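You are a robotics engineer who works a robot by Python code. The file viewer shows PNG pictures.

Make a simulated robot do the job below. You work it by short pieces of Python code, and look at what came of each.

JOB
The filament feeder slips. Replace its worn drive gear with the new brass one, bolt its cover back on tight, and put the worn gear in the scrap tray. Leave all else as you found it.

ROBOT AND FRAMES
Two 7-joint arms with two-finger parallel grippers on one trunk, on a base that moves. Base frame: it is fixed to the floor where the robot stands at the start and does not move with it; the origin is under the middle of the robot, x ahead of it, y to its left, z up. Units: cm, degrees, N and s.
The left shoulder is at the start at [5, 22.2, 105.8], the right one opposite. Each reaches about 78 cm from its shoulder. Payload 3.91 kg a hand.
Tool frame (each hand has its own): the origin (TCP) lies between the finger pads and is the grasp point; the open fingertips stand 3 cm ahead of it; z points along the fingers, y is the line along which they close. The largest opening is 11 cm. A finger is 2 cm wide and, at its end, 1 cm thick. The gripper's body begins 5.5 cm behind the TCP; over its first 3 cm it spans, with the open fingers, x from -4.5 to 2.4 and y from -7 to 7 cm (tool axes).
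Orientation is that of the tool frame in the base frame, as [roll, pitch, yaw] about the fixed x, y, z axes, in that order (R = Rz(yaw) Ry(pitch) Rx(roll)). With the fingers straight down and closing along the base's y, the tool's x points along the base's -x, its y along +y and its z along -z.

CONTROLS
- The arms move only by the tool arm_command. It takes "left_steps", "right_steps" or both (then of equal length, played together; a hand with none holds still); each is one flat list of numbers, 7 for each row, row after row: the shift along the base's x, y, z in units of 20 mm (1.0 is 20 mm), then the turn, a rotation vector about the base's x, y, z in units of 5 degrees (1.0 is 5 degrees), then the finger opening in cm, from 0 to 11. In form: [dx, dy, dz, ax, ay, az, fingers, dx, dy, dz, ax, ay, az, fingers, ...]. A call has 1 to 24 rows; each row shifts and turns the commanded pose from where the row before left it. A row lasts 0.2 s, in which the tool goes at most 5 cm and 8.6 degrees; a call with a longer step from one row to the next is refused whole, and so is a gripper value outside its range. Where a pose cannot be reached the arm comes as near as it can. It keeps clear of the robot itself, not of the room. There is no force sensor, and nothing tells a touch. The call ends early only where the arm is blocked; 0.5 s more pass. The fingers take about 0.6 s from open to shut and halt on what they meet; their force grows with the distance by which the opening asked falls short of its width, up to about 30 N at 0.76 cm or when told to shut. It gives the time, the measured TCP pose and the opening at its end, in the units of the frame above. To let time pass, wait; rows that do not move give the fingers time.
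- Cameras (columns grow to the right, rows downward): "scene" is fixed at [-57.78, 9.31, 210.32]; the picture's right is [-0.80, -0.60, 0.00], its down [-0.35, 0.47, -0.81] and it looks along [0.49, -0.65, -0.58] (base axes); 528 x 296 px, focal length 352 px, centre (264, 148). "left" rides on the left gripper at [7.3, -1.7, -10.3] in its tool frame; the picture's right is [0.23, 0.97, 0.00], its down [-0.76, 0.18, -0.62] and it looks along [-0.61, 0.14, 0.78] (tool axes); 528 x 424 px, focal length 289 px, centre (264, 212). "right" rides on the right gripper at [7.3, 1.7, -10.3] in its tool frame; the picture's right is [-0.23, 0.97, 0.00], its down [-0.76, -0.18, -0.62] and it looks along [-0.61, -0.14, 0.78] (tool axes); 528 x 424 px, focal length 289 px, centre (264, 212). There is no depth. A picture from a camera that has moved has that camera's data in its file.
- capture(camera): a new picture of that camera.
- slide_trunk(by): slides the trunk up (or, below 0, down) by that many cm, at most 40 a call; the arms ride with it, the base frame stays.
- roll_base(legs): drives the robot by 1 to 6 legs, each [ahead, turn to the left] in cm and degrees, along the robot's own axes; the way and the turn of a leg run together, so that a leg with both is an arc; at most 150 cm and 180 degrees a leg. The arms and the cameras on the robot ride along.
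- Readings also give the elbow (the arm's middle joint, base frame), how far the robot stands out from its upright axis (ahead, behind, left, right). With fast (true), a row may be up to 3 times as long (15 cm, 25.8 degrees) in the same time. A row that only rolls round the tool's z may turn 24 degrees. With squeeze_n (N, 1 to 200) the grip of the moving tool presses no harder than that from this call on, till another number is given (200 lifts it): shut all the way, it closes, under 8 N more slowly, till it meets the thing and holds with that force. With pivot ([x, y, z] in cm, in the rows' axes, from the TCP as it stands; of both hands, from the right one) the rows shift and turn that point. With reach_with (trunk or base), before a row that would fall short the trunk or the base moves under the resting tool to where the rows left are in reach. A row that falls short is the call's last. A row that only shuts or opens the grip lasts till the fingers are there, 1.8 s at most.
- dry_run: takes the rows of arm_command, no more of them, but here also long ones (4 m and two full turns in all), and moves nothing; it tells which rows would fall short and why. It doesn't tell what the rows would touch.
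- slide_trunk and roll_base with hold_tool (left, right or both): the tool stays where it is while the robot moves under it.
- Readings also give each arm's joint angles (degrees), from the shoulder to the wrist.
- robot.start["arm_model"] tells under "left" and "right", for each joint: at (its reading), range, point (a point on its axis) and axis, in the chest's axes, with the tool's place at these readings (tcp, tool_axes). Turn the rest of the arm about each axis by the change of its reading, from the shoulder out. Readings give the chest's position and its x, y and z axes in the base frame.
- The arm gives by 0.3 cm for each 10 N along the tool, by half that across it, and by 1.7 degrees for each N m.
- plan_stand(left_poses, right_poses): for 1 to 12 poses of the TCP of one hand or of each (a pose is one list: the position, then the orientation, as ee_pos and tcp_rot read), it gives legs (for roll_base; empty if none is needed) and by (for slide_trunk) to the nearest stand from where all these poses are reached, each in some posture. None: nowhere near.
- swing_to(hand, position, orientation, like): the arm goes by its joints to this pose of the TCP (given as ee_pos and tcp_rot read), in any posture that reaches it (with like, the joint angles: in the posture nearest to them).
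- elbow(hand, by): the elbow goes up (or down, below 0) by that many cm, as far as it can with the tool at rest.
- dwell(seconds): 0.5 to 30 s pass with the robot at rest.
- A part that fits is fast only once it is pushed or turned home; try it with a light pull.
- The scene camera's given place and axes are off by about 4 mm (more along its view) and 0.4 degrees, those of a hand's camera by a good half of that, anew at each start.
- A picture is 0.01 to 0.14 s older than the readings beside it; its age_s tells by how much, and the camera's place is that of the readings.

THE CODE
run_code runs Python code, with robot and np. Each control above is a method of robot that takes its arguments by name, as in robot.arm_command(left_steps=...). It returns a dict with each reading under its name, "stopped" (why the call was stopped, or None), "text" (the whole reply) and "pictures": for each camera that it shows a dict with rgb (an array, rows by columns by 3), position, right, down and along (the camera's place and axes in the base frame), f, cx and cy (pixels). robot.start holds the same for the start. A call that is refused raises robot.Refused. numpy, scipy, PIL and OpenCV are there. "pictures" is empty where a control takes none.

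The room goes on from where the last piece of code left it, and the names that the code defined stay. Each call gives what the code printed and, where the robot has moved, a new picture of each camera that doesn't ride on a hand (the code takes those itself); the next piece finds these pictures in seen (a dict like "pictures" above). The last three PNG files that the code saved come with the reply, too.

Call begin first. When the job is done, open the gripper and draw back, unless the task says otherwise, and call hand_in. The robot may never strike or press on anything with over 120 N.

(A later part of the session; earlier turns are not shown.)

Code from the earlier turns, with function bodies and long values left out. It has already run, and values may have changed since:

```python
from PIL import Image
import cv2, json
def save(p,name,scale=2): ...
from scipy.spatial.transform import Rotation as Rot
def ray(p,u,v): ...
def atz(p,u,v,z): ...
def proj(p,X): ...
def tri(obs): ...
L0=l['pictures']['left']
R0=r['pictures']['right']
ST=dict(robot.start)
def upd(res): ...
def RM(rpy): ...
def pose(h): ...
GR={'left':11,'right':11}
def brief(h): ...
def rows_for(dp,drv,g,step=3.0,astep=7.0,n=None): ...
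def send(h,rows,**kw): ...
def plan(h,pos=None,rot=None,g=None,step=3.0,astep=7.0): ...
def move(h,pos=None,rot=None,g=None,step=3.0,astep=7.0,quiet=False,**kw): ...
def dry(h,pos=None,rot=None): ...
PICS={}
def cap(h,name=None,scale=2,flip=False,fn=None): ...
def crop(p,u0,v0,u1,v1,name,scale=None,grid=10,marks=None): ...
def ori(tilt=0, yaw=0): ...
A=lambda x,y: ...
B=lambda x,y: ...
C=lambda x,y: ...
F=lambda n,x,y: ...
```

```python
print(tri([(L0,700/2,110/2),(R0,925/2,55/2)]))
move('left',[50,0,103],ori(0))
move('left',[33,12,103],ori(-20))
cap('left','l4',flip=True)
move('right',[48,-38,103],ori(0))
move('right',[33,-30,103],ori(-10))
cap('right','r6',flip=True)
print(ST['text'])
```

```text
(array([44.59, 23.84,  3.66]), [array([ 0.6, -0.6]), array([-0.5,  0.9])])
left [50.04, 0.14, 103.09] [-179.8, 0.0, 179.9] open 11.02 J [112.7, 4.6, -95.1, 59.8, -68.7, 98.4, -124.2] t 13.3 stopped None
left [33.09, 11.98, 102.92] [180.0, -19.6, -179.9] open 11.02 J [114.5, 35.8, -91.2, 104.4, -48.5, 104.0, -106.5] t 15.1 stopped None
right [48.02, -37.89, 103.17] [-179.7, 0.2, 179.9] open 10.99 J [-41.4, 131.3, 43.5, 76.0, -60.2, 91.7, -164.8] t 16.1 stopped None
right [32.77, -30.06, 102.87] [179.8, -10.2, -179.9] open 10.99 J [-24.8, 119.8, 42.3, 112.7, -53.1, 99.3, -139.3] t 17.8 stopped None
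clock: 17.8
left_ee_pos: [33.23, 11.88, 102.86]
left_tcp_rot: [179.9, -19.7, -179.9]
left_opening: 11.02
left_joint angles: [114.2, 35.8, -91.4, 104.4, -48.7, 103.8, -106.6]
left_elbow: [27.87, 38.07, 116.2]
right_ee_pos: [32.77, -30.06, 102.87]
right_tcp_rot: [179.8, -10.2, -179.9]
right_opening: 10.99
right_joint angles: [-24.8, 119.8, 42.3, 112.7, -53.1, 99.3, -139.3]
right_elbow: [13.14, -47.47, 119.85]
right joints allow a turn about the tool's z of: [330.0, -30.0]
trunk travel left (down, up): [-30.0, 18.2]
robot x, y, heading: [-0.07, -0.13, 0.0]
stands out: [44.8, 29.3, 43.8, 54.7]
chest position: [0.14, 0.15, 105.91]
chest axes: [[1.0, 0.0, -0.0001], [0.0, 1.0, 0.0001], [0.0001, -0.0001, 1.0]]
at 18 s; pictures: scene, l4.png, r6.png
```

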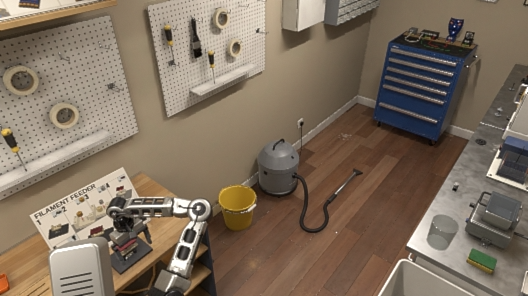

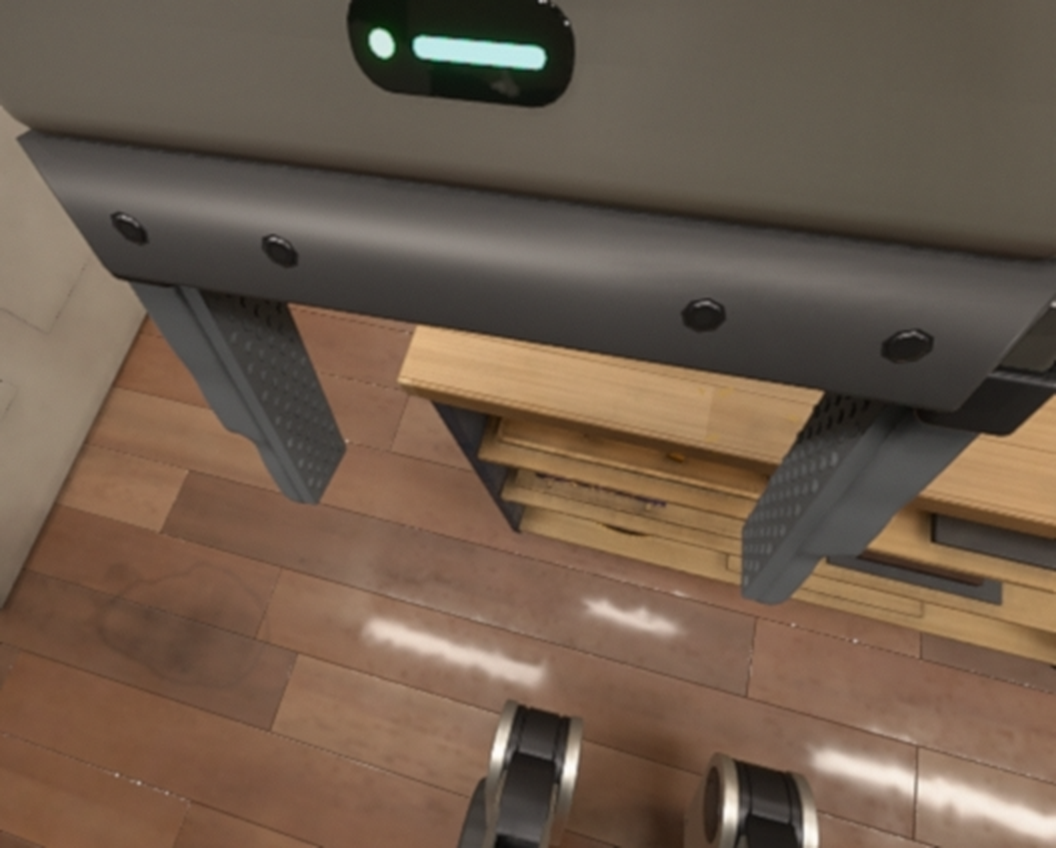

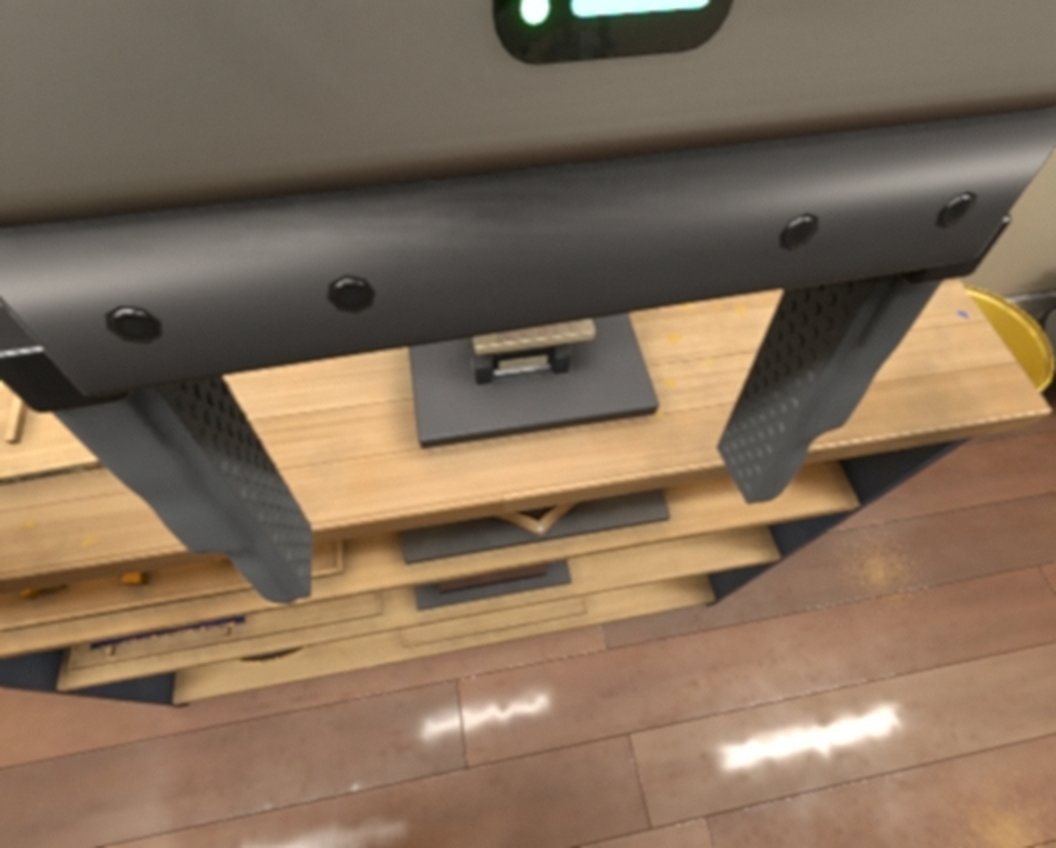

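```python
res=upd(robot.roll_base(legs=[[0,-90],[21,0],[0,90]])); print(res['text'])
```

```text
clock: 27.0
left_ee_pos: [33.37, -8.94, 102.88]
left_tcp_rot: [179.7, -19.9, -179.6]
left_opening: 11.02
left_joint angles: [114.1, 35.7, -91.2, 104.3, -48.6, 104.0, -106.6]
left_elbow: [28.09, 16.96, 116.4]
right_ee_pos: [33.24, -51.06, 102.83]
right_tcp_rot: [179.7, -10.5, -179.3]
right_opening: 10.99
right_joint angles: [-25.1, 120.2, 42.3, 112.4, -52.9, 99.3, -139.8]
right_elbow: [13.67, -68.26, 119.93]
trunk travel left (down, up): [-30.1, 18.1]
robot x, y, heading: [0.36, -21.1, 0.2]
stands out: [44.8, 29.3, 43.8, 54.6]
chest position: [0.15, -21.07, 105.86]
chest axes: [[1.0, 0.0056, 0.0], [-0.0056, 1.0, 0.0001], [0.0, -0.0001, 1.0]]
at 27 s; pictures: scene
```

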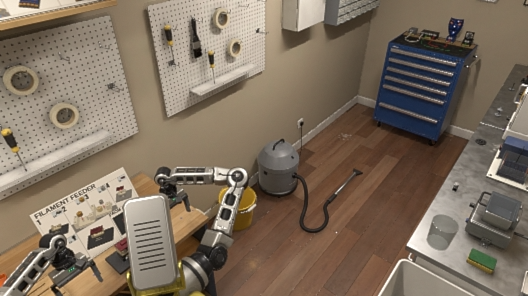

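```python
res=upd(robot.roll_base(legs=[[8,0]])); print(res['text'])
dry('right',[51.4,-38,91],ori(0))
dry('right',[51.5,-34.5,86],ori(0,-90))
dry('right',[62,1,82],ori(0))
dry('left',[51.5,-34.5,86],ori(0,-90))
dry('left',[51.5,-34.5,86],ori(0,0))
dry('left',[62,1,82],ori(0,-90))
dry('left',[81,9,84],ori(40))
```

```text
clock: 28.3
left_ee_pos: [41.56, -8.92, 102.86]
left_tcp_rot: [179.8, -19.8, -179.6]
left_opening: 11.02
left_joint angles: [114.1, 35.7, -91.2, 104.3, -48.6, 104.0, -106.6]
left_elbow: [36.28, 16.84, 115.95]
right_ee_pos: [41.5, -50.94, 102.89]
right_tcp_rot: [179.7, -10.5, -179.2]
right_opening: 10.99
right_joint angles: [-25.1, 120.2, 42.3, 112.4, -52.9, 99.3, -139.8]
right_elbow: [21.66, -68.24, 119.96]
trunk travel left (down, up): [-30.1, 18.1]
robot x, y, heading: [8.49, -20.74, 0.4]
stands out: [44.8, 29.3, 43.8, 54.6]
chest position: [8.31, -21.21, 105.93]
chest axes: [[1.0, 0.0063, -0.0002], [-0.0063, 1.0, 0.0], [0.0002, 0.0, 1.0]]
every row is in reach
every row is in reach
right hand would fall short: row 5, 6, 7, 8, 9, 10, 11, 12 (row 5: joint 1, 2 at its end (1 is at the shoulder); short by 3.7 cm and 1.0 degrees; no clear posture reaches the last pose from here; with reach_with the robot looks for a place from which the rows are in reach)
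left hand would fall short: row 9, 10, 11 (row 9: joint 7 at its end (1 is at the shoulder); short by 0.9 cm and 3.0 degrees; another posture of the arm reaches the last pose; with reach_with the robot looks for a place from which the rows are in reach)
every row is in reach
left hand would fall short: row 7, 8, 9, 10, 11 (row 7: joint 7 at its end (1 is at the shoulder); short by 2.7 cm and 8.0 degrees; another posture of the arm reaches the last pose; with reach_with the robot looks for a place from which the rows are in reach)
every row is in reach
at 28 s; pictures: scene
```

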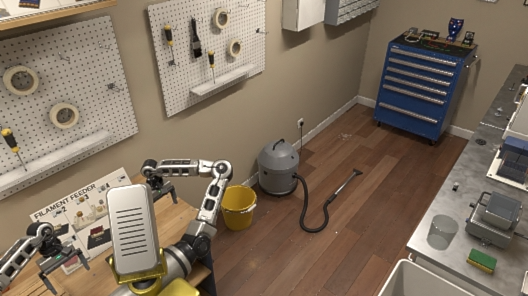

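```python
move('left',[45,0,100],ori(0))
move('right',[51,-36,100],ori(0))
def fine(h,pos,rot,n=2,tol=0.04,**kw):
    res=move(h,pos,rot,quiet=True,**kw)
    for i in range(n):
        if res['stopped']: break
        p,R=pose(h)
        if np.linalg.norm(p-pos)<tol and (rot*R.inv()).magnitude()<np.radians(0.2): break
        res=move(h,pos,rot,quiet=True,**kw)
    brief(h); return res
CAL=[]
for i,(yaw,z) in enumerate([(0,94),(-50,95),(-100,94),(-150,95),(-200,94),(-250,95),(-290,94)]):
    move('right',[51.5,-35.5,z],ori(0,yaw))
    upd(robot.dwell(seconds=0.5)); brief('right')
    PICS['c%d'%i]=cap('right'); CAL.append('c%d'%i)
def sheet(names,fn,cols=3,box=(0,0,528,260),scale=1):
    u0,v0,u1,v1=box
    ims=[cv2.resize(PICS[n]['rgb'][v0:v1,u0:u1],None,fx=scale,fy=scale,interpolation=cv2.INTER_CUBIC) for n in names]
    while len(ims)%cols: ims.append(np.zeros_like(ims[0]))
    Image.fromarray(np.vstack([np.hstack(ims[i:i+cols]) for i in range(0,len(ims),cols)])).save(fn+'.png')
sheet(CAL,'a')
```

```text
left [45.05, -0.21, 100.21] [-179.8, -0.1, -179.9] open 11.02 J [113.7, 54.5, -91.8, 116.5, -69.6, 99.2, -116.9] t 29.6 stopped None
right [50.94, -36.17, 100.06] [-179.7, -0.3, 179.8] open 10.99 J [-46.1, 146.5, 57.2, 100.8, -55.7, 80.3, -125.9] t 31.9 stopped None
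right [51.45, -35.37, 94.02] [-180.0, 0.4, -179.8] open 10.99 J [-53.5, 146.9, 56.6, 103.6, -62.7, 73.3, -122.4] t 32.9 stopped None
right [51.45, -35.36, 94.02] [-180.0, 0.3, -179.7] open 10.99 J [-53.5, 146.9, 56.6, 103.6, -62.7, 73.3, -122.4] t 33.4 stopped None
right [51.51, -35.59, 94.96] [179.9, 0.1, 129.7] open 10.99 J [-52.4, 146.8, 56.3, 103.1, -61.5, 74.1, -72.9] t 35.4 stopped None
right [51.52, -35.58, 94.97] [179.9, 0.1, 129.9] open 10.99 J [-52.4, 146.9, 56.4, 103.1, -61.5, 74.1, -73.0] t 35.9 stopped None
right [51.48, -35.6, 93.9] [-180.0, 0.0, 79.9] open 10.99 J [-53.2, 147.0, 55.7, 103.5, -62.2, 72.9, -22.5] t 37.8 stopped None
right [51.49, -35.6, 93.91] [-179.9, 0.0, 79.9] open 10.99 J [-53.2, 147.0, 55.7, 103.5, -62.2, 72.9, -22.6] t 38.3 stopped None
right [51.53, -35.46, 95.07] [180.0, 0.0, 30.2] open 10.99 J [-53.2, 146.6, 57.5, 103.0, -61.9, 74.9, 27.4] t 40.3 stopped None
right [51.52, -35.47, 95.08] [180.0, 0.0, 30.3] open 10.99 J [-53.1, 146.6, 57.5, 103.0, -61.9, 74.9, 27.2] t 40.8 stopped None
right [51.42, -35.36, 94.08] [-179.9, -0.2, -20.5] open 10.99 J [-53.6, 146.8, 56.6, 103.5, -62.5, 73.5, 78.1] t 42.7 stopped None
right [51.43, -35.36, 94.1] [-179.9, -0.1, -20.3] open 10.99 J [-53.6, 146.8, 56.6, 103.5, -62.5, 73.5, 77.9] t 43.2 stopped None
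right [51.58, -35.52, 94.92] [-179.9, 0.0, -70.1] open 10.99 J [-52.8, 146.7, 57.2, 102.9, -61.7, 74.9, 127.1] t 45.3 stopped None
right [51.57, -35.53, 94.93] [-179.9, -0.1, -70.0] open 10.99 J [-52.8, 146.6, 57.2, 102.9, -61.7, 74.9, 127.0] t 45.8 stopped None
right [51.42, -35.56, 93.99] [179.9, 0.1, -109.9] open 10.99 J [-53.5, 146.9, 56.2, 103.5, -62.4, 73.2, 167.4] t 47.3 stopped None
right [51.46, -35.61, 93.98] [179.9, 0.1, -109.8] open 10.99 J [-53.5, 146.8, 56.2, 103.5, -62.4, 73.2, 167.2] t 47.8 stopped None
at 48 s; pictures: scene, a.png
```

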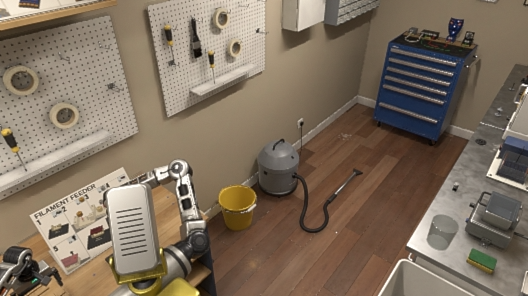

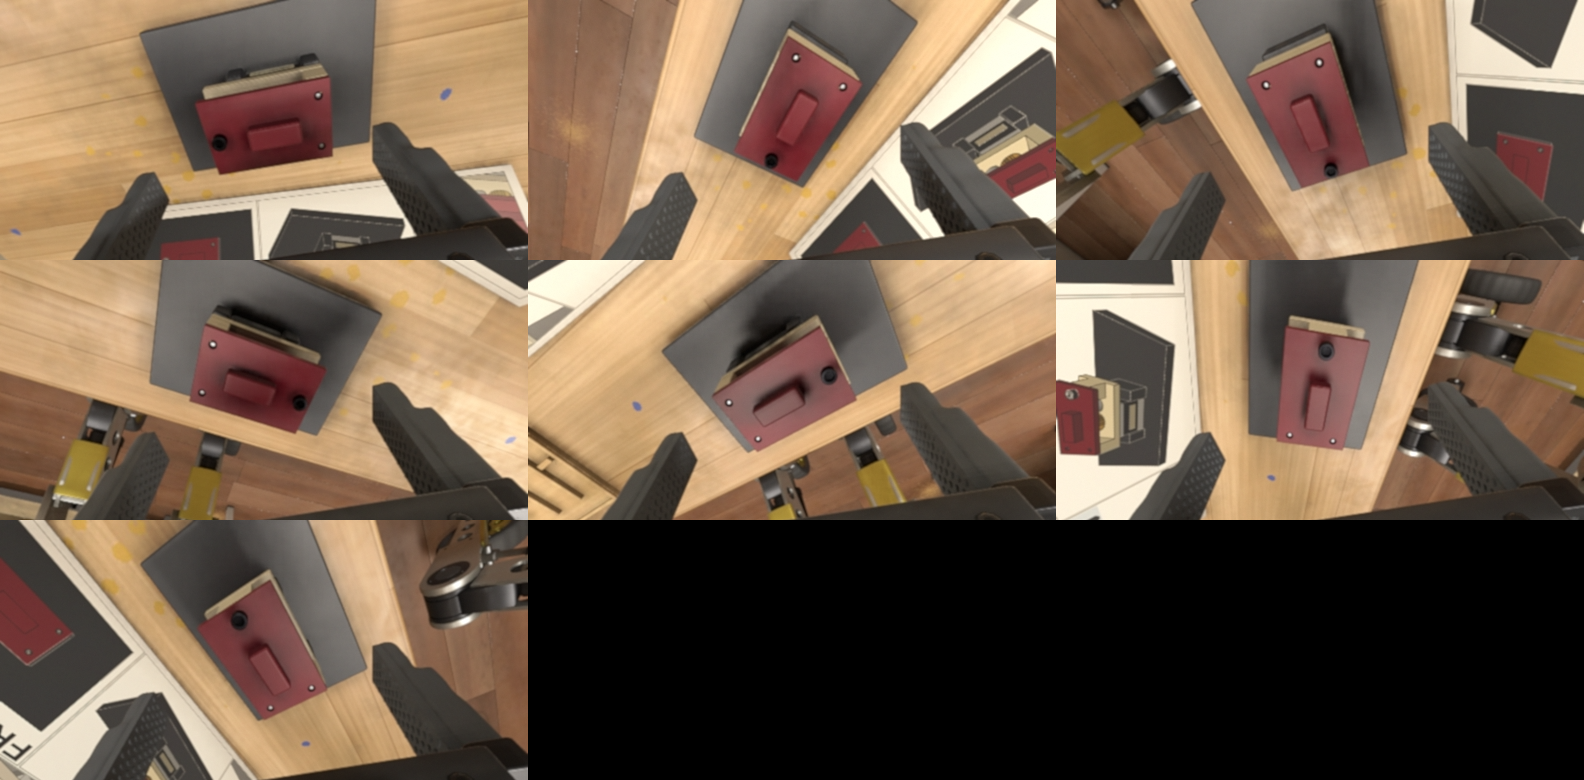

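```python
move('right',[51.5,-35.5,96],ori(0,-140),quiet=True)
move('right',[51.5,-35.5,96],ori(0,0),quiet=True)
views=[([51,-40,92.5],ori(0,0)),([48,-35,92.5],ori(0,0)),([47,-36,92],ori(25,0)),([45,-37,89],ori(45,0)),([50,-41,101],ori(10,0)),([51,-40,93],ori(25,80)),([52,-33,94],ori(20,-70))]
for i,(p_,R_) in enumerate(views):
    if i==5: move('right',[50,-41,99],ori(0,40),quiet=True)
    if i==6: move('right',[51,-38,97],ori(0,0),quiet=True)
    res=move('right',p_,R_,quiet=True)
    upd(robot.dwell(seconds=0.5)); brief('right')
    n='c%d'%(i+7); PICS[n]=cap('right'); CAL.append(n)
    if res['stopped']: break
sheet(CAL[7:],'a')
```

```text
right [50.87, -40.08, 92.58] [180.0, 0.3, -179.8] open 10.99 J [-56.8, 136.8, 58.9, 107.7, -69.4, 76.6, -124.2] t 58.5 stopped None
right [47.92, -34.67, 92.4] [179.6, 0.0, -179.9] open 10.99 J [-56.2, 143.5, 60.4, 112.3, -67.4, 73.1, -114.3] t 60.4 stopped None
right [47.13, -36.15, 92.14] [-179.9, 24.9, 179.7] open 10.99 J [-48.1, 139.0, 53.1, 133.1, -98.1, 63.1, -89.5] t 62.2 stopped None
right [46.0, -36.47, 90.21] [180.0, 37.5, 180.0] open 10.99 J [-51.8, 138.5, 49.1, 143.8, -124.2, 67.1, -70.5] t 63.7 stopped None
right [50.05, -41.16, 100.83] [-179.7, 10.4, -179.9] open 10.99 J [-40.0, 134.0, 55.6, 112.5, -66.7, 77.3, -124.1] t 65.6 stopped None
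right [50.27, -40.61, 97.54] [178.3, 5.6, -131.0] open 10.99 J [-65.7, 128.4, 80.2, 108.3, -71.9, 88.5, -172.6] t 68.5 stopped None
right [51.37, -34.94, 95.16] [-177.4, 13.1, 136.2] open 10.99 J [-66.3, 146.6, 75.8, 107.1, -82.1, 91.7, -64.9] t 72.8 stopped None
at 73 s; pictures: scene, a.png
```

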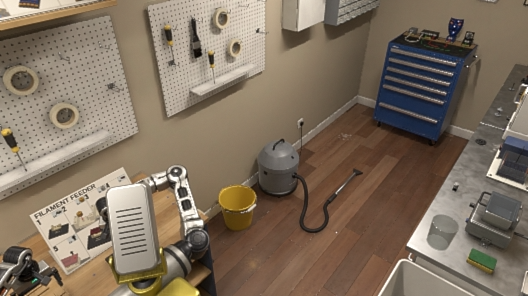

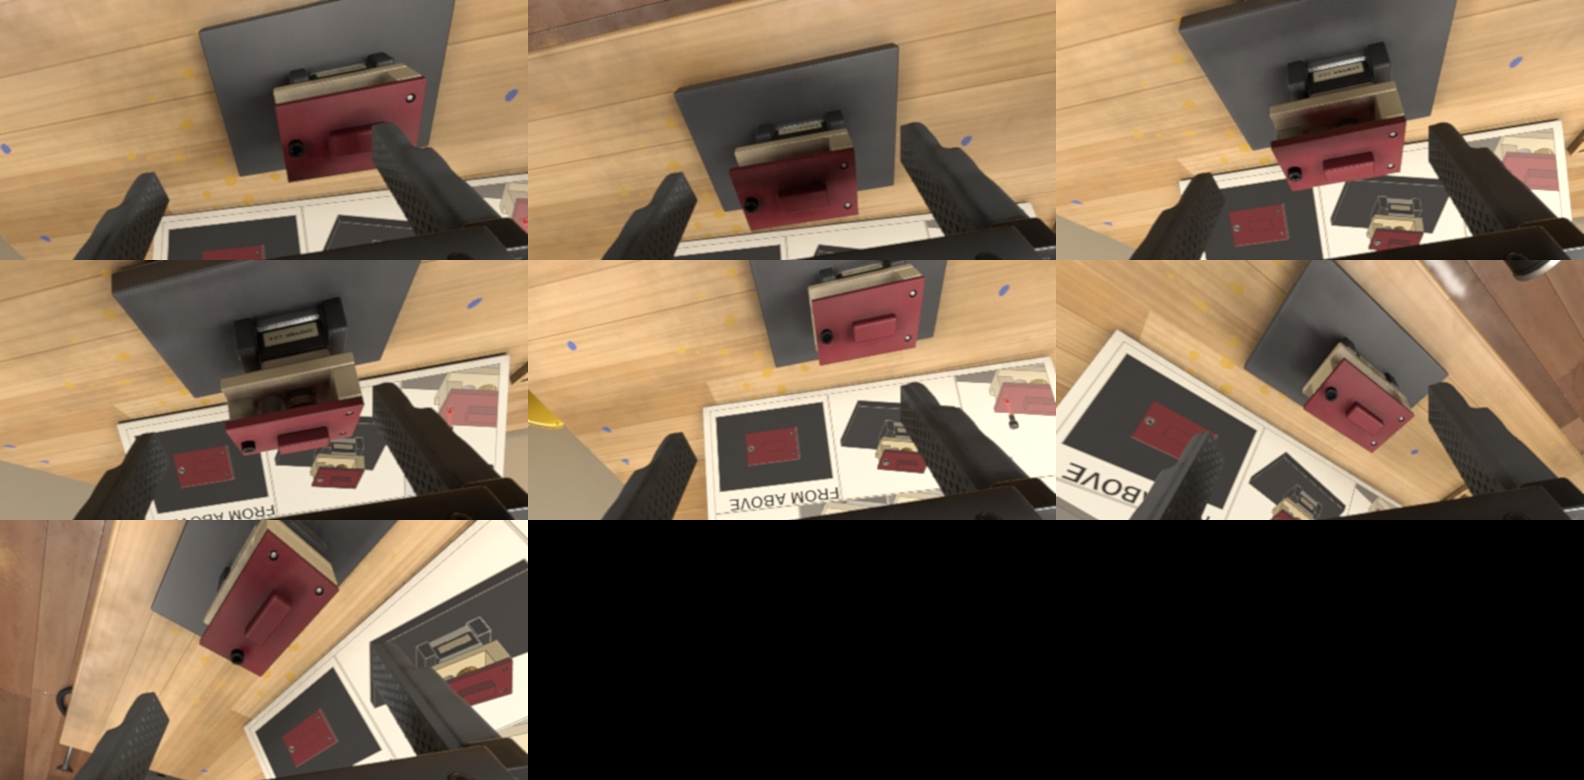

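```python
from scipy.optimize import least_squares
from scipy import ndimage as ndi
def camR(p): 
    M=np.stack([p['right'],p['down'],p['along']],1); return Rot.from_matrix(M).as_matrix()
def corr(p,m,e=None):
    # m: mount correction in camera axes (t cm, rotvec deg); e: extra per-view correction
    R=camR(p); q=dict(p)
    t=np.array(m[:3]); w=np.array(m[3:6])
    if e is not None: t=t+e[:3]; w=w+e[3:6]
    q['position']=p['position']+R@t
    R2=R@Rot.from_rotvec(w,degrees=True).as_matrix()
    q['right'],q['down'],q['along']=R2.T
    return q
def blob(p,uv,fun,r=6,thr=0.5,it=3):
    img=p['rgb'].astype(float); S=fun(img); u,v=uv
    for k in range(it):
        ui,vi=int(u),int(v)
        if ui<r or vi<r or ui>527-r or vi>423-r: return None
        W=S[vi-r:vi+r+1,ui-r:ui+r+1]
        bg=np.median(W); pk=W.max()
        M=W>bg+thr*0.6*(pk-bg); lab,n=ndi.label(M); 
        if n==0: return None
        M=lab==lab.flat[W.argmax()]
        w=np.clip(W-(bg+thr*0.6*(pk-bg)),0,None)*M
        yy,xx=np.mgrid[vi-r:vi+r+1,ui-r:ui+r+1]+0.5
        u,v=(w*xx).sum()/w.sum(),(w*yy).sum()/w.sum()
    return u,v,pk-bg,M.sum()
fpin=lambda I:np.minimum(I[...,1],I[...,2])
fblue=lambda I:I[...,2]-I[...,0]
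for n in ['c0','c3','c5']:
    p=PICS[n]
    for X in [[50.08,-31.65,86.9],[53.17,-31.8,87.0]]:
        print(n,proj(p,X),blob(p,proj(p,X),fpin,r=7))
    print(proj(p,[55.43,-19.7,77.9]),blob(p,proj(p,[55.43,-19.7,77.9]),fblue,r=12))
crop('c10',215,40,375,210,'a')
crop('c7',260,50,440,200,'b')
```

```text
c0 [317.21  93.18] (np.float64(318.1362204724409), np.float64(94.92125984251969), np.float64(125.0), np.int64(14))
c0 [320.39 142.3 ] (np.float64(321.55142332415056), np.float64(145.32736455463728), np.float64(52.0), np.int64(12))
[444.3   91.53] (np.float64(445.78734856290197), np.float64(94.1372615198778), np.float64(136.0), np.int64(107))
c3 [203.87 132.12] (np.float64(202.10649819494586), np.float64(132.12274368231047), np.float64(110.0), np.int64(13))
c3 [214.79  86.87] (np.float64(212.98619854721548), np.float64(84.32009685230024), np.float64(148.0), np.int64(15))
[ 73.44 -31.45] None
c5 [277.61 179.9 ] (np.float64(276.9280205655527), np.float64(180.7611825192802), np.float64(109.0), np.int64(10))
c5 [236.14 174.52] (np.float64(233.79213020189536), np.float64(174.7154923774207), np.float64(126.0), np.int64(12))
[217.3  218.35] (np.float64(215.48051606108478), np.float64(217.81700895208004), np.float64(130.0), np.int64(46))
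a origin 215 40 scale 5
b origin 260 50 scale 6
at 73 s; pictures: a.png, b.png
```

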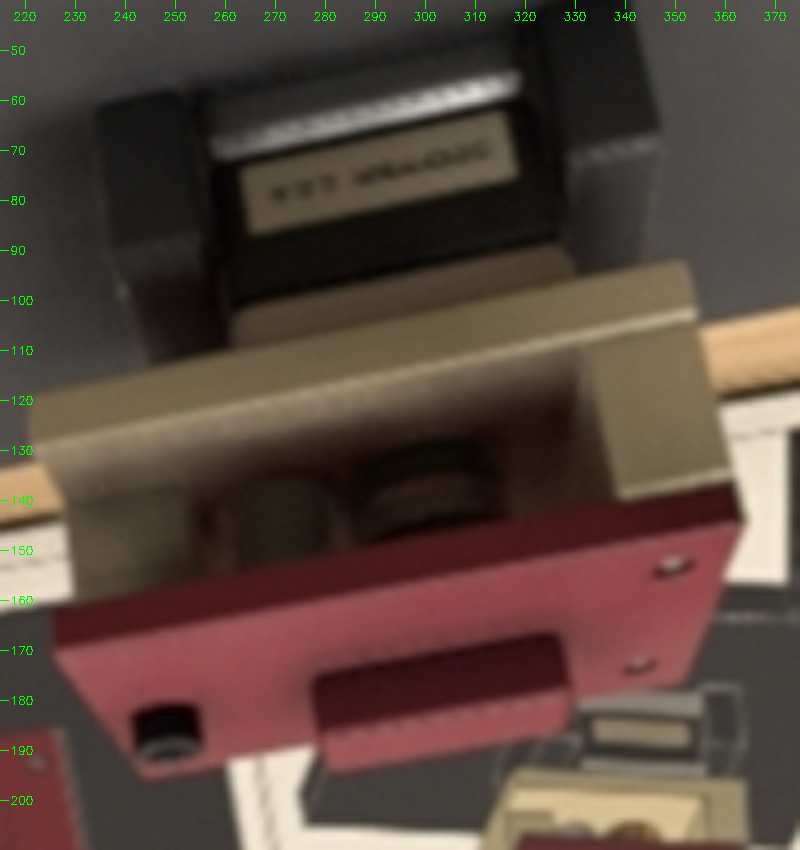

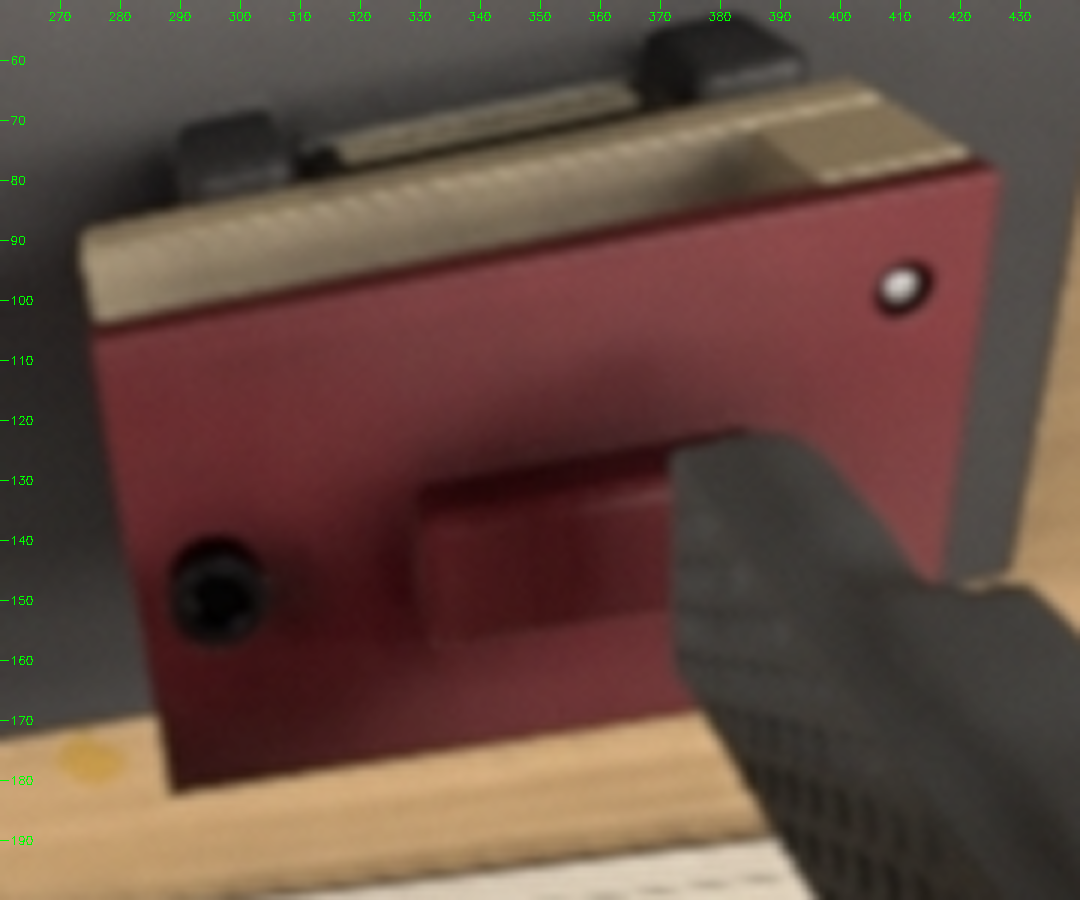

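```python
def gripmask(h):
    M=np.ones((424,528),np.uint8)*255
    if h=='right':
        poly=[(0,270),(70,262),(100,215),(125,195),(142,165),(162,168),(175,200),(145,270),(400,232),(365,165),(365,118),(398,115),(420,140),(445,143),(490,205),(528,210),(528,424),(0,424)]
    else:
        poly=[(0,195),(35,195),(90,140),(115,138),(130,115),(163,118),(163,165),(130,225),(370,262),(348,200),(365,165),(390,168),(410,200),(428,215),(465,275),(528,300),(528,424),(0,424)]
    cv2.fillPoly(M,[np.array(poly,np.int32)],0); return cv2.erode(M,np.ones((7,7),np.uint8))
sift=cv2.SIFT_create(contrastThreshold=0.015)
def feats(p,h):
    g=cv2.resize(cv2.cvtColor(p['rgb'],cv2.COLOR_RGB2GRAY),None,fx=2,fy=2,interpolation=cv2.INTER_CUBIC)
    k,d=sift.detectAndCompute(g,cv2.resize(gripmask(h),None,fx=2,fy=2,interpolation=cv2.INTER_NEAREST))
    keep=[i for i,x in enumerate(k) if x.size<24]
    return np.array([[(k[i].pt[0]-0.25+0.5)/2,(k[i].pt[1]-0.25+0.5)/2] for i in keep]),d[keep]
def tracks(names,h,thr=4):
    Fs={n:feats(PICS[n],h) for n in names}; par={}
    def find(a):
        while par.setdefault(a,a)!=a: a=par[a]
        return a
    bf=cv2.BFMatcher()
    for i,a in enumerate(names):
        for b in names[i+1:]:
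            for m,m2 in bf.knnMatch(Fs[a][1],Fs[b][1],k=2):
                if m.distance<0.7*m2.distance:
                    o=[(PICS[a],*Fs[a][0][m.queryIdx]),(PICS[b],*Fs[b][0][m.trainIdx])]
                    X,e=tri(o)
                    if np.abs(e).max()<thr and 74<X[2]<105 and 40<X[0]<95:
                        par[find((a,tuple(Fs[a][0][m.queryIdx].round(2))))]=find((b,tuple(Fs[b][0][m.trainIdx].round(2))))
    G={}
    for k in list(par): G.setdefault(find(k),[]).append((k[0],*k[1]))
    return [t for t in G.values() if len(set(o[0] for o in t))==len(t) and len(t)>=3]
TR=tracks(CAL,'right'); print(len(TR),sum(len(t) for t in TR))
def autotrack(names,X,fun,r,minc,h,maxd=6):
    out=[];M=gripmask(h)
    for n in names:
        p=PICS[n];uv=proj(p,X)
        if not(0<uv[0]<528 and 0<uv[1]<424) or not M[int(uv[1]),int(uv[0])]: continue
        b=blob(p,uv,fun,r)
        if b and b[2]>minc and np.hypot(b[0]-uv[0],b[1]-uv[1])<maxd: out.append((n,b[0],b[1]))
    return out
top=[n for n in CAL if n not in('c10','c9')]
SP=[autotrack(top,[50.15,-31.6,86.9],fpin,6,40,'right'),autotrack(top,[53.25,-31.7,86.9],fpin,6,40,'right'),autotrack(CAL,[55.5,-19.6,77.9],fblue,11,60,'right'),autotrack(CAL,[50.16,-64.58,77.9],fblue,11,60,'right',8)]
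print([len(t) for t in SP])
def BA(names,tr,wts,m0=np.zeros(6),sp=0.02,sr=0.05,verbose=True):
    idx={n:i for i,n in enumerate(names)}
    X0=np.array([tri([(PICS[n],u,v) for n,u,v in t])[0] for t in tr])
    oi=np.array([idx[o[0]] for t in tr for o in t]); oj=np.array([j for j,t in enumerate(tr) for o in t]); uv=np.array([o[1:] for t in tr for o in t]); w=np.array(wts)[oj]
    Rs=np.array([camR(PICS[n]) for n in names]); Ps=np.array([PICS[n]['position'] for n in names]); f=PICS[names[0]]['f']; N=len(names)
    def pr(x):
        m=x[:6]; e=x[6:6+6*N].reshape(N,6); X=x[6+6*N:].reshape(-1,3)
        P=Ps+np.einsum('nij,nj->ni',Rs,m[:3]+e[:,:3]); R=Rs@Rot.from_rotvec(m[3:]+e[:,3:],degrees=True).as_matrix()
        d=np.einsum('nij,ni->nj',R[oi],X[oj]-P[oi]); return np.array([264,212])+f*d[:,:2]/d[:,2:]-uv,m,e,X
    def fun(x):
        r_,m,e,X=pr(x); r_=r_*w[:,None]; r_=r_/(1+(r_**2).sum(1,keepdims=True)/4)**0.3
        return np.concatenate([r_.ravel(),(e/np.array([sp]*3+[sr]*3)).ravel(),m/0.3])
    x=np.concatenate([m0,np.zeros(6*N),X0.ravel()])
    for it in range(12):
        r0=fun(x); J=np.stack([(fun(x+1e-5*np.eye(1,len(x),k)[0])-r0)/1e-5 for k in range(len(x))],1)
        H=J.T@J; dx=-np.linalg.solve(H+1e-6*np.eye(len(x)),J.T@r0); x=x+dx
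        if np.abs(dx[:6+6*N]).max()<3e-4: break
    r_,m,e,X=pr(x); sd=np.sqrt(np.diag(np.linalg.inv(H+1e-6*np.eye(len(x))))[:6])
    if verbose:
        with np.printoptions(precision=3): print('mount',m,'sd',sd,'median res',np.median(np.abs(r_)),'e rms',e.std(0))
    return m,e,X,r_,oj
mR,e,X,r_,oj=BA(CAL,SP+TR,[4]*4+[2]*len(TR))
print(X[:4]); 
for j in range(4): print(r_[oj==j].T)
print(e)
```

```text
134 521
[12, 11, 9, 2]
mount [ 0.069 -0.108 -0.005 -0.307  0.046 -0.188] sd [0.02  0.041 0.062 0.046 0.073 0.081] median res 0.14944803691586017 e rms [0.027 0.017 0.019 0.046 0.053 0.031]
[[ 50.09 -31.65  87.02]
 [ 53.28 -31.77  87.01]
 [ 55.57 -19.7   77.97]
 [ 50.39 -64.66  77.91]]
[[-0.3   0.04  0.    0.2  -0.17 -0.16  0.07  0.26  1.46 -0.21 -0.15  0.06]
 [ 0.   -0.08  0.02  0.13  0.13 -0.09  0.07 -0.09 -0.35  0.02 -0.19  0.05]]
[[-0.22 -0.11 -0.02  0.2   0.01 -0.11  0.08  1.03 -0.09 -0.02  0.08]
 [-0.4  -0.09 -0.05  0.02  0.    0.01  0.09  0.49  0.03  0.03  0.08]]
[[-0.34 -0.06 -0.02  0.17 -0.01  0.09 -0.01  0.16  0.  ]
 [-0.02 -0.08 -0.02 -0.02 -0.01  0.09 -0.02 -0.01 -0.  ]]
[[-0. -0.]
 [-0.  0.]]
[[-0.04 -0.04  0.05  0.07 -0.07 -0.06]
 [-0.02 -0.01 -0.03 -0.01 -0.03 -0.01]
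 [ 0.02  0.   -0.01  0.01  0.05  0.06]
 [ 0.01  0.01  0.01 -0.03  0.01 -0.01]
 [-0.01  0.01 -0.01 -0.01 -0.01  0.02]
 [-0.01 -0.01  0.01 -0.   -0.01 -0.02]
 [ 0.01  0.03 -0.03 -0.06  0.01 -0.02]
 [ 0.04  0.    0.01 -0.02  0.05  0.02]
 [ 0.05  0.01 -0.02 -0.03  0.11  0.02]
 [ 0.02  0.02  0.01 -0.07  0.04  0.03]
 [ 0.01 -0.01 -0.01  0.05  0.04  0.03]
 [-0.05 -0.   -0.    0.02 -0.11 -0.01]
 [-0.01 -0.03  0.    0.1  -0.04  0.01]
 [-0.    0.01  0.01 -0.02 -0.01 -0.05]]
at 73 s; pictures: none, as the robot has not moved
```

```python
MOUNT={'right':mR.copy(),'left':np.zeros(6)}
RAW=dict(PICS)
for i,n in enumerate(CAL): PICS[n]=corr(RAW[n],mR,e[i])
def cap(h,name=None,scale=0,flip=False):
    p0=robot.capture(camera=h)['pictures'][h]
    p0['tcp']=np.array(ST[h+'_ee_pos']); p0['rot']=ST[h+'_tcp_rot']; p0['h']=h
    p0['other']={k:ST[k] for k in ('left_ee_pos','left_tcp_rot','right_ee_pos','right_tcp_rot','left_opening','right_opening')}
    p=corr(p0,MOUNT[h])
    if name:
        RAW[name]=p0; PICS[name]=p
        if scale: save(p['rgb'][::-1,::-1] if flip else p['rgb'],name+'.png',scale)
    return p
class Short(Exception): pass
def move(h,pos=None,rot=None,g=None,step=3.0,astep=7.0,quiet=False,check=True,**kw):
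    if g is not None: GR[h]=g
    rows=plan(h,pos,rot,g,step,astep)
    if check and len(rows)>1:
        rr=rows if len(rows)<=24 else plan(h,pos,rot,g,12,20)
        t=robot.dry_run(**{h+'_steps':[float(x) for r_ in rr for x in r_]})['text']
        if 'every row is in reach' not in t: raise Short(t)
    res=send(h,rows,**kw)
    p,R=pose(h)
    if rot is not None and not isinstance(rot,Rot): rot=RM(rot)
    bad=(pos is not None and np.linalg.norm(p-pos)>0.8) or (rot is not None and (rot*R.inv()).magnitude()>np.radians(2.5))
    if not quiet or bad: brief(h)
    if res['stopped'] or bad: raise Short('off target: '+res['text'])
    return res
def wait(t=0.5): return upd(robot.dwell(seconds=t))
print(ST['right_elbow'])
move('right',[51,-38,97],ori(0,0))
upd(robot.elbow(hand='right',by=-4)); brief('right'); print(ST['right_elbow'])
move('right',[55.5,-35,94],ori(0,0))
move('right',[55.8,-35,89],ori(0,0),step=1.5); wait(); cap('right','b0')
move('right',[55.8,-35,86],ori(0,0),step=1.5); wait(); cap('right','b1',2)
```

```text
[37.57, -57.7, 115.91]
right [51.09, -38.28, 96.99] [-179.9, 0.1, -179.9] open 10.99 J [-55.6, 139.5, 64.9, 104.1, -65.6, 83.1, -123.5] t 74.6 stopped None
right [51.11, -38.28, 97.0] [-179.8, 0.2, 180.0] open 10.99 J [-66.5, 136.9, 78.8, 104.2, -72.4, 91.0, -120.1] t 75.4 stopped None
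[35.0, -62.24, 115.08]
Traceback (most recent call last):
  File "code18", line 33, in <module>
    move('right',[55.5,-35,94],ori(0,0))
    ~~~~^^^^^^^^^^^^^^^^^^^^^^^^^^^^^^^^
  File "code18", line 21, in move
    if 'every row is in reach' not in t: raise Short(t)
                                         ^^^^^^^^^^^^^^
Short: right hand would fall short: row 3 (row 3: joint 1, 2 at its end (1 is at the shoulder); short by 0.4 cm and 0.0 degrees; another posture of the arm reaches the last pose; with reach_with the robot looks for a place from which the rows are in reach)
at 75 s; pictures: scene
```

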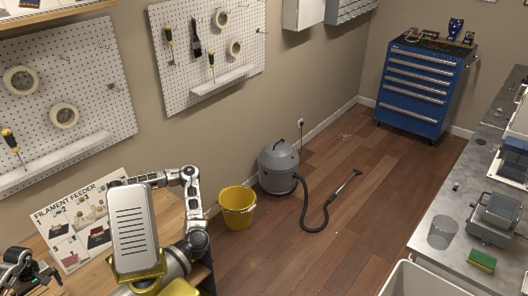

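```python
AM=robot.start['arm_model']
def fk(h,q):
    m=AM[h]; T=np.eye(4); pts=[]
    for i in range(7):
        a=np.array(m['axis'][i]); a=a/np.linalg.norm(a); P=np.array(m['point'][i])
        pts.append((T@np.r_[P,1])[:3])
        R=Rot.from_rotvec(a*(q[i]-m['at'][i]),degrees=True).as_matrix(); A=np.eye(4); A[:3,:3]=R; A[:3,3]=P-R@P; T=T@A
    Cp=np.array(ST['chest position']); Ca=np.array(ST['chest axes']).T
    return Cp+Ca@(T@np.r_[m['tcp'],1])[:3],Rot.from_matrix(Ca@T[:3,:3]@np.array(m['tool_axes']).T),[Cp+Ca@x for x in pts]
print(fk('right',ST['right_joint angles'])[0],fk('left',ST['left_joint angles'])[0],ST['left_ee_pos'])
x=fk('right',ST['left_joint angles']); print(x[0],x[1].as_euler('xyz',degrees=True))
move('right',[40,-50,105],ori(0,0))
like=[114,65,-92,118,-65,100,-117]
q0=np.array(ST['right_joint angles'])
for t in np.linspace(0,1,7):
    x=fk('right',q0+(like-q0)*t); print(x[0],x[2][3],x[2][5])
```

```text
[ 50.93 -38.11  97.07] [ 44.84  -0.09 100.27] [45.07, -0.21, 100.22]
[ 45.11 -41.53 100.26] [ 179.84   -0.09 -179.32]
right [39.95, -49.89, 104.99] [179.8, -0.3, 179.9] open 10.99 J [-34.9, 111.0, 65.9, 120.0, -59.4, 104.9, -128.7] t 77.3 stopped None
[ 39.94 -49.97 104.94] [ 21.44 -70.45 115.6 ] [ 40.04 -50.01 123.94]
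[ 38.89 -54.49 104.2 ] [ 16.64 -72.02 113.63] [ 38.59 -55.87 123.15]
[ 38.49 -56.05 102.13] [ 14.72 -72.94 109.7 ] [ 37.99 -59.88 120.73]
[ 39.4  -54.45 100.01] [ 16.16 -73.08 106.01] [ 39.21 -60.52 118.01]
[ 40.96 -50.81  98.95] [ 20.01 -72.46 104.61] [ 41.64 -57.63 116.67]
[ 42.24 -47.15  98.98] [ 24.31 -71.17 106.6 ] [ 43.67 -52.53 117.14]
[ 43.08 -45.64  99.7 ] [ 26.86 -69.41 111.71] [ 44.37 -47.5  118.56]
at 77 s; pictures: scene
```

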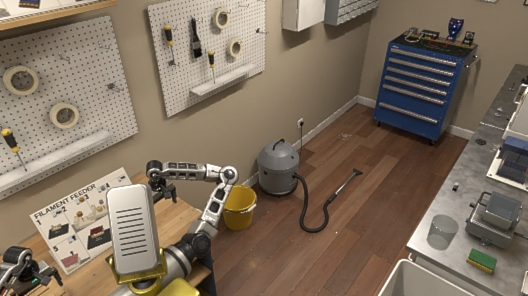

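```python
res=upd(robot.swing_to(hand='right',position=[43,-47,103],orientation=[180,0,180],like=like)); brief('right'); print(ST['right_elbow'])
move('right',[55.5,-35,96],ori(0,0))
move('right',[55.8,-35,89],ori(0,0),step=1.5); wait(); cap('right','b0')
move('right',[55.8,-35,86],ori(0,0),step=1.5); wait(); cap('right','b1',2)
```

```text
right [42.92, -46.98, 102.98] [-179.9, -0.1, 179.8] open 10.99 J [113.4, 63.9, -84.0, 117.7, -67.4, 108.7, -121.3] t 82.5 stopped None
[27.26, -69.19, 112.01]
right [55.54, -35.03, 96.02] [-179.9, 0.1, -179.8] open 10.99 J [102.6, 34.3, -90.7, 91.5, -79.5, 96.1, -122.2] t 84.3 stopped None
right [55.89, -34.97, 88.9] [179.9, 0.1, -179.7] open 10.99 J [96.5, 34.8, -95.4, 93.2, -84.8, 87.9, -121.9] t 85.6 stopped None
right [55.91, -34.88, 86.04] [179.9, 0.1, 179.7] open 10.99 J [93.7, 34.8, -96.7, 93.4, -87.3, 85.1, -121.1] t 87.0 stopped None
at 87 s; pictures: scene, b1.png
```

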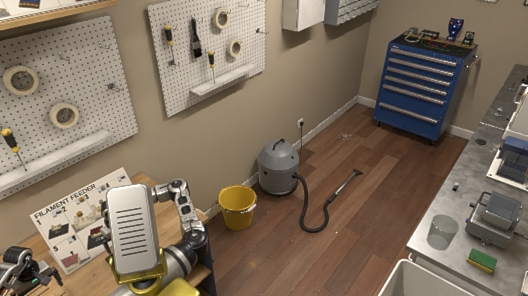

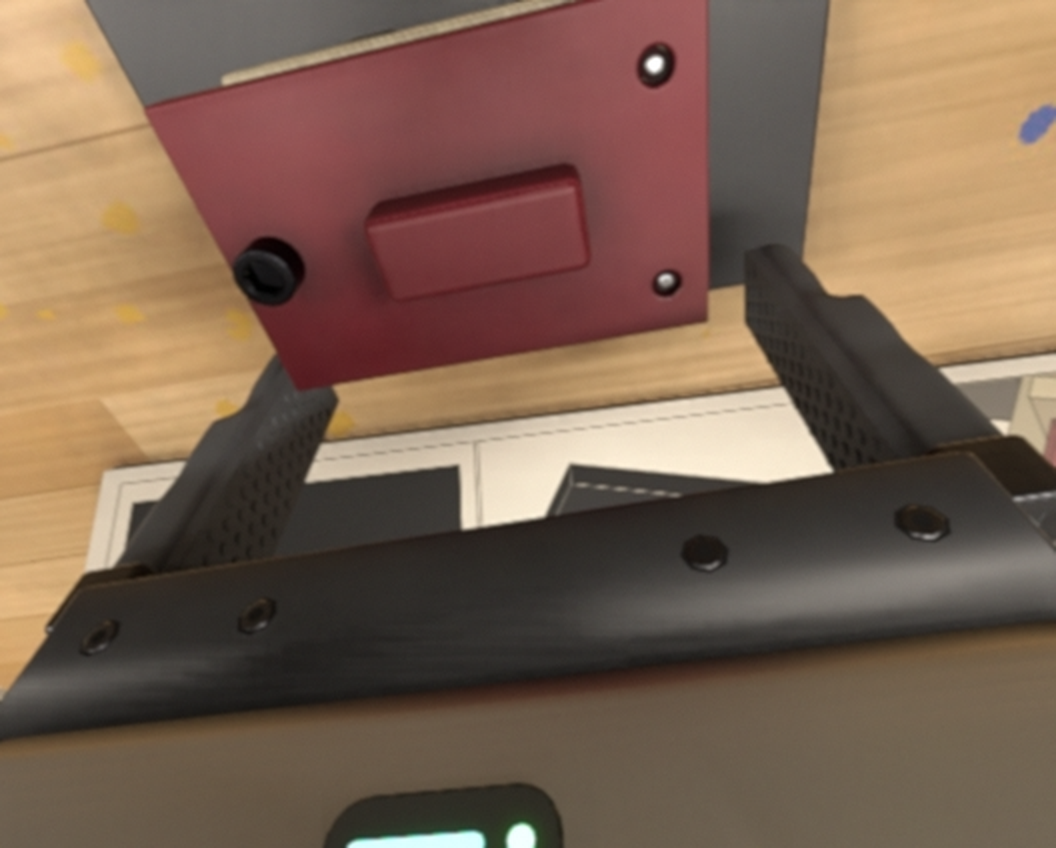

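```python
def ortho(p,c,half=1.0,n=400,z=None,ax=None):
    # top view: image right = -y, image up = +x
    if isinstance(p,str): p=PICS[p]
    c=np.array(c,float); t=(np.arange(n)+0.5)/n*2*half-half
    ex,ey=(np.array([0,-1.,0]),np.array([-1.,0,0])) if ax is None else ax
    X=c+t[None,:,None]*ex+t[:,None,None]*ey
    uv=proj(p,X.reshape(-1,3)).reshape(n,n,2).astype(np.float32)-0.5
    return cv2.remap(p['rgb'].astype(np.float32),uv[...,0],uv[...,1],cv2.INTER_CUBIC)
def enh(I,gain=1,gam=1): return (255*np.clip(np.clip(I,0,None)*gain/255,0,1)**gam).astype(np.uint8)
def cross(I,circ=(),half=1.0):
    I=I.copy(); n=I.shape[0]; cv2.drawMarker(I,(n//2,n//2),(0,255,0),cv2.MARKER_CROSS,14,1)
    for r_ in circ: cv2.circle(I,(n//2,n//2),int(round(r_/half*n/2)),(0,255,255),1)
    return I
def tile(ims,fn,cols=3):
    ims=list(ims)
    while len(ims)%cols: ims.append(np.zeros_like(ims[0]))
    Image.fromarray(np.vstack([np.hstack(ims[i:i+cols]) for i in range(0,len(ims),cols)])).save(fn+'.png')
for n in ['b0','b1']:
    print([proj(PICS[n],x) for x in X[:2]],[blob(PICS[n],proj(PICS[n],x),fpin,8)[:2] for x in X[:2]])
PIN=X[:2].copy()
c=[51.45,-38.05,87.7]
tile([cross(enh(ortho(n,c,0.8,300),4),[0.425],0.8) for n in ['b1','b0']+CAL],'a',4)
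```

```text
[array([319.86,  19.68]), array([324.88, 109.75])] [(np.float64(316.2306859205776), np.float64(18.643826714801445)), (np.float64(321.9561602089682), np.float64(108.86090552895081))]
[array([329.66,  38.09]), array([334.56, 143.19])] [(np.float64(327.38549707602346), np.float64(32.18590643274854)), (np.float64(332.7772001014455), np.float64(139.4604362160791))]
at 87 s; pictures: a.png
```

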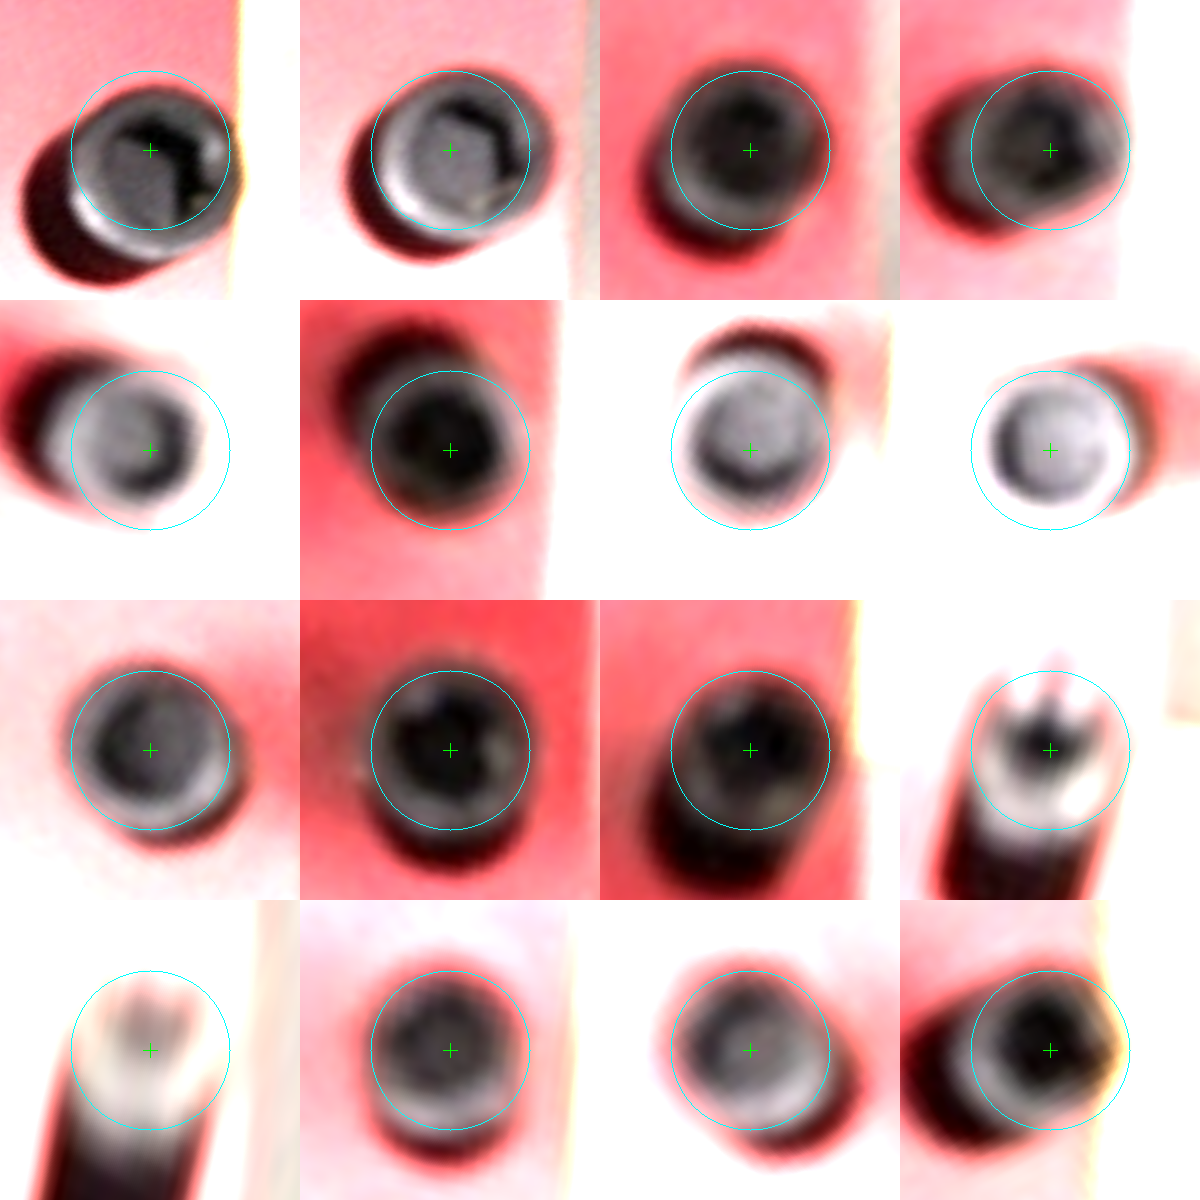

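```python
def pinerr(n):
    p=PICS[n]; out=[]
    for x in PIN:
        uv=proj(p,x); b=blob(p,uv,fpin,9)
        out.append(atz(p,b[0],b[1],x[2])[:2]-x[:2] if b else np.array([np.nan]*2))
    return np.array(out).ravel()
for k in range(3):
    wait(0.5); cap('right','t'); print(ST['right_ee_pos'],ST['right_tcp_rot'],pinerr('t'))
BB=['b0','b1']
for i,p_ in enumerate([[55.8,-35.4,86],[55.2,-35.4,86],[55.2,-35.4,88],[55.2,-37.4,92],[54,-37,92]]):
    if i==3: move('right',[55.2,-35.4,92],ori(0),quiet=True)
    move('right',p_,ori(0,0),step=1.5,quiet=True); wait(); n='b%d'%(i+2); cap('right',n); BB.append(n)
    print(ST['right_ee_pos'],ST['right_tcp_rot'],pinerr(n),fk('right',ST['right_joint angles'])[0]-ST['right_ee_pos'],ST['chest position'])
```

```text
[55.91, -34.9, 86.08] [179.9, 0.2, 179.7] [-0.15 -0.05 -0.16 -0.05]
[55.91, -34.9, 86.08] [179.9, 0.2, 179.7] [-0.15 -0.05 -0.15 -0.05]
[55.9, -34.89, 86.08] [179.9, 0.2, 179.7] [-0.15 -0.05 -0.15 -0.05]
[55.62, -35.5, 86.14] [-179.7, -0.1, 179.7] [-0.04 -0.02 -0.05 -0.03] [ 0.07  0.1  -0.07] [8.39, -21.01, 105.93]
[55.27, -35.3, 85.85] [179.8, -0.5, -179.9] [-0.08 -0.02 -0.1  -0.01] [0.06 0.06 0.04] [8.39, -21.01, 105.93]
[55.14, -35.38, 88.18] [179.9, 0.3, -179.7] [-0.06 -0.09 -0.08 -0.1 ] [ 0.09 -0.04 -0.08] [8.4, -21.01, 105.93]
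[55.14, -37.38, 91.98] [179.8, 0.1, -179.7] [-0.08 -0.02 -0.09 -0.02] [ 0.07  0.04 -0.13] [8.38, -21.12, 106.11]
[54.02, -37.1, 91.72] [179.9, 0.0, 179.8] [-0.15 -0.03 -0.16 -0.03] [0.07 0.   0.2 ] [8.38, -21.12, 106.11]
at 96 s; pictures: scene
```

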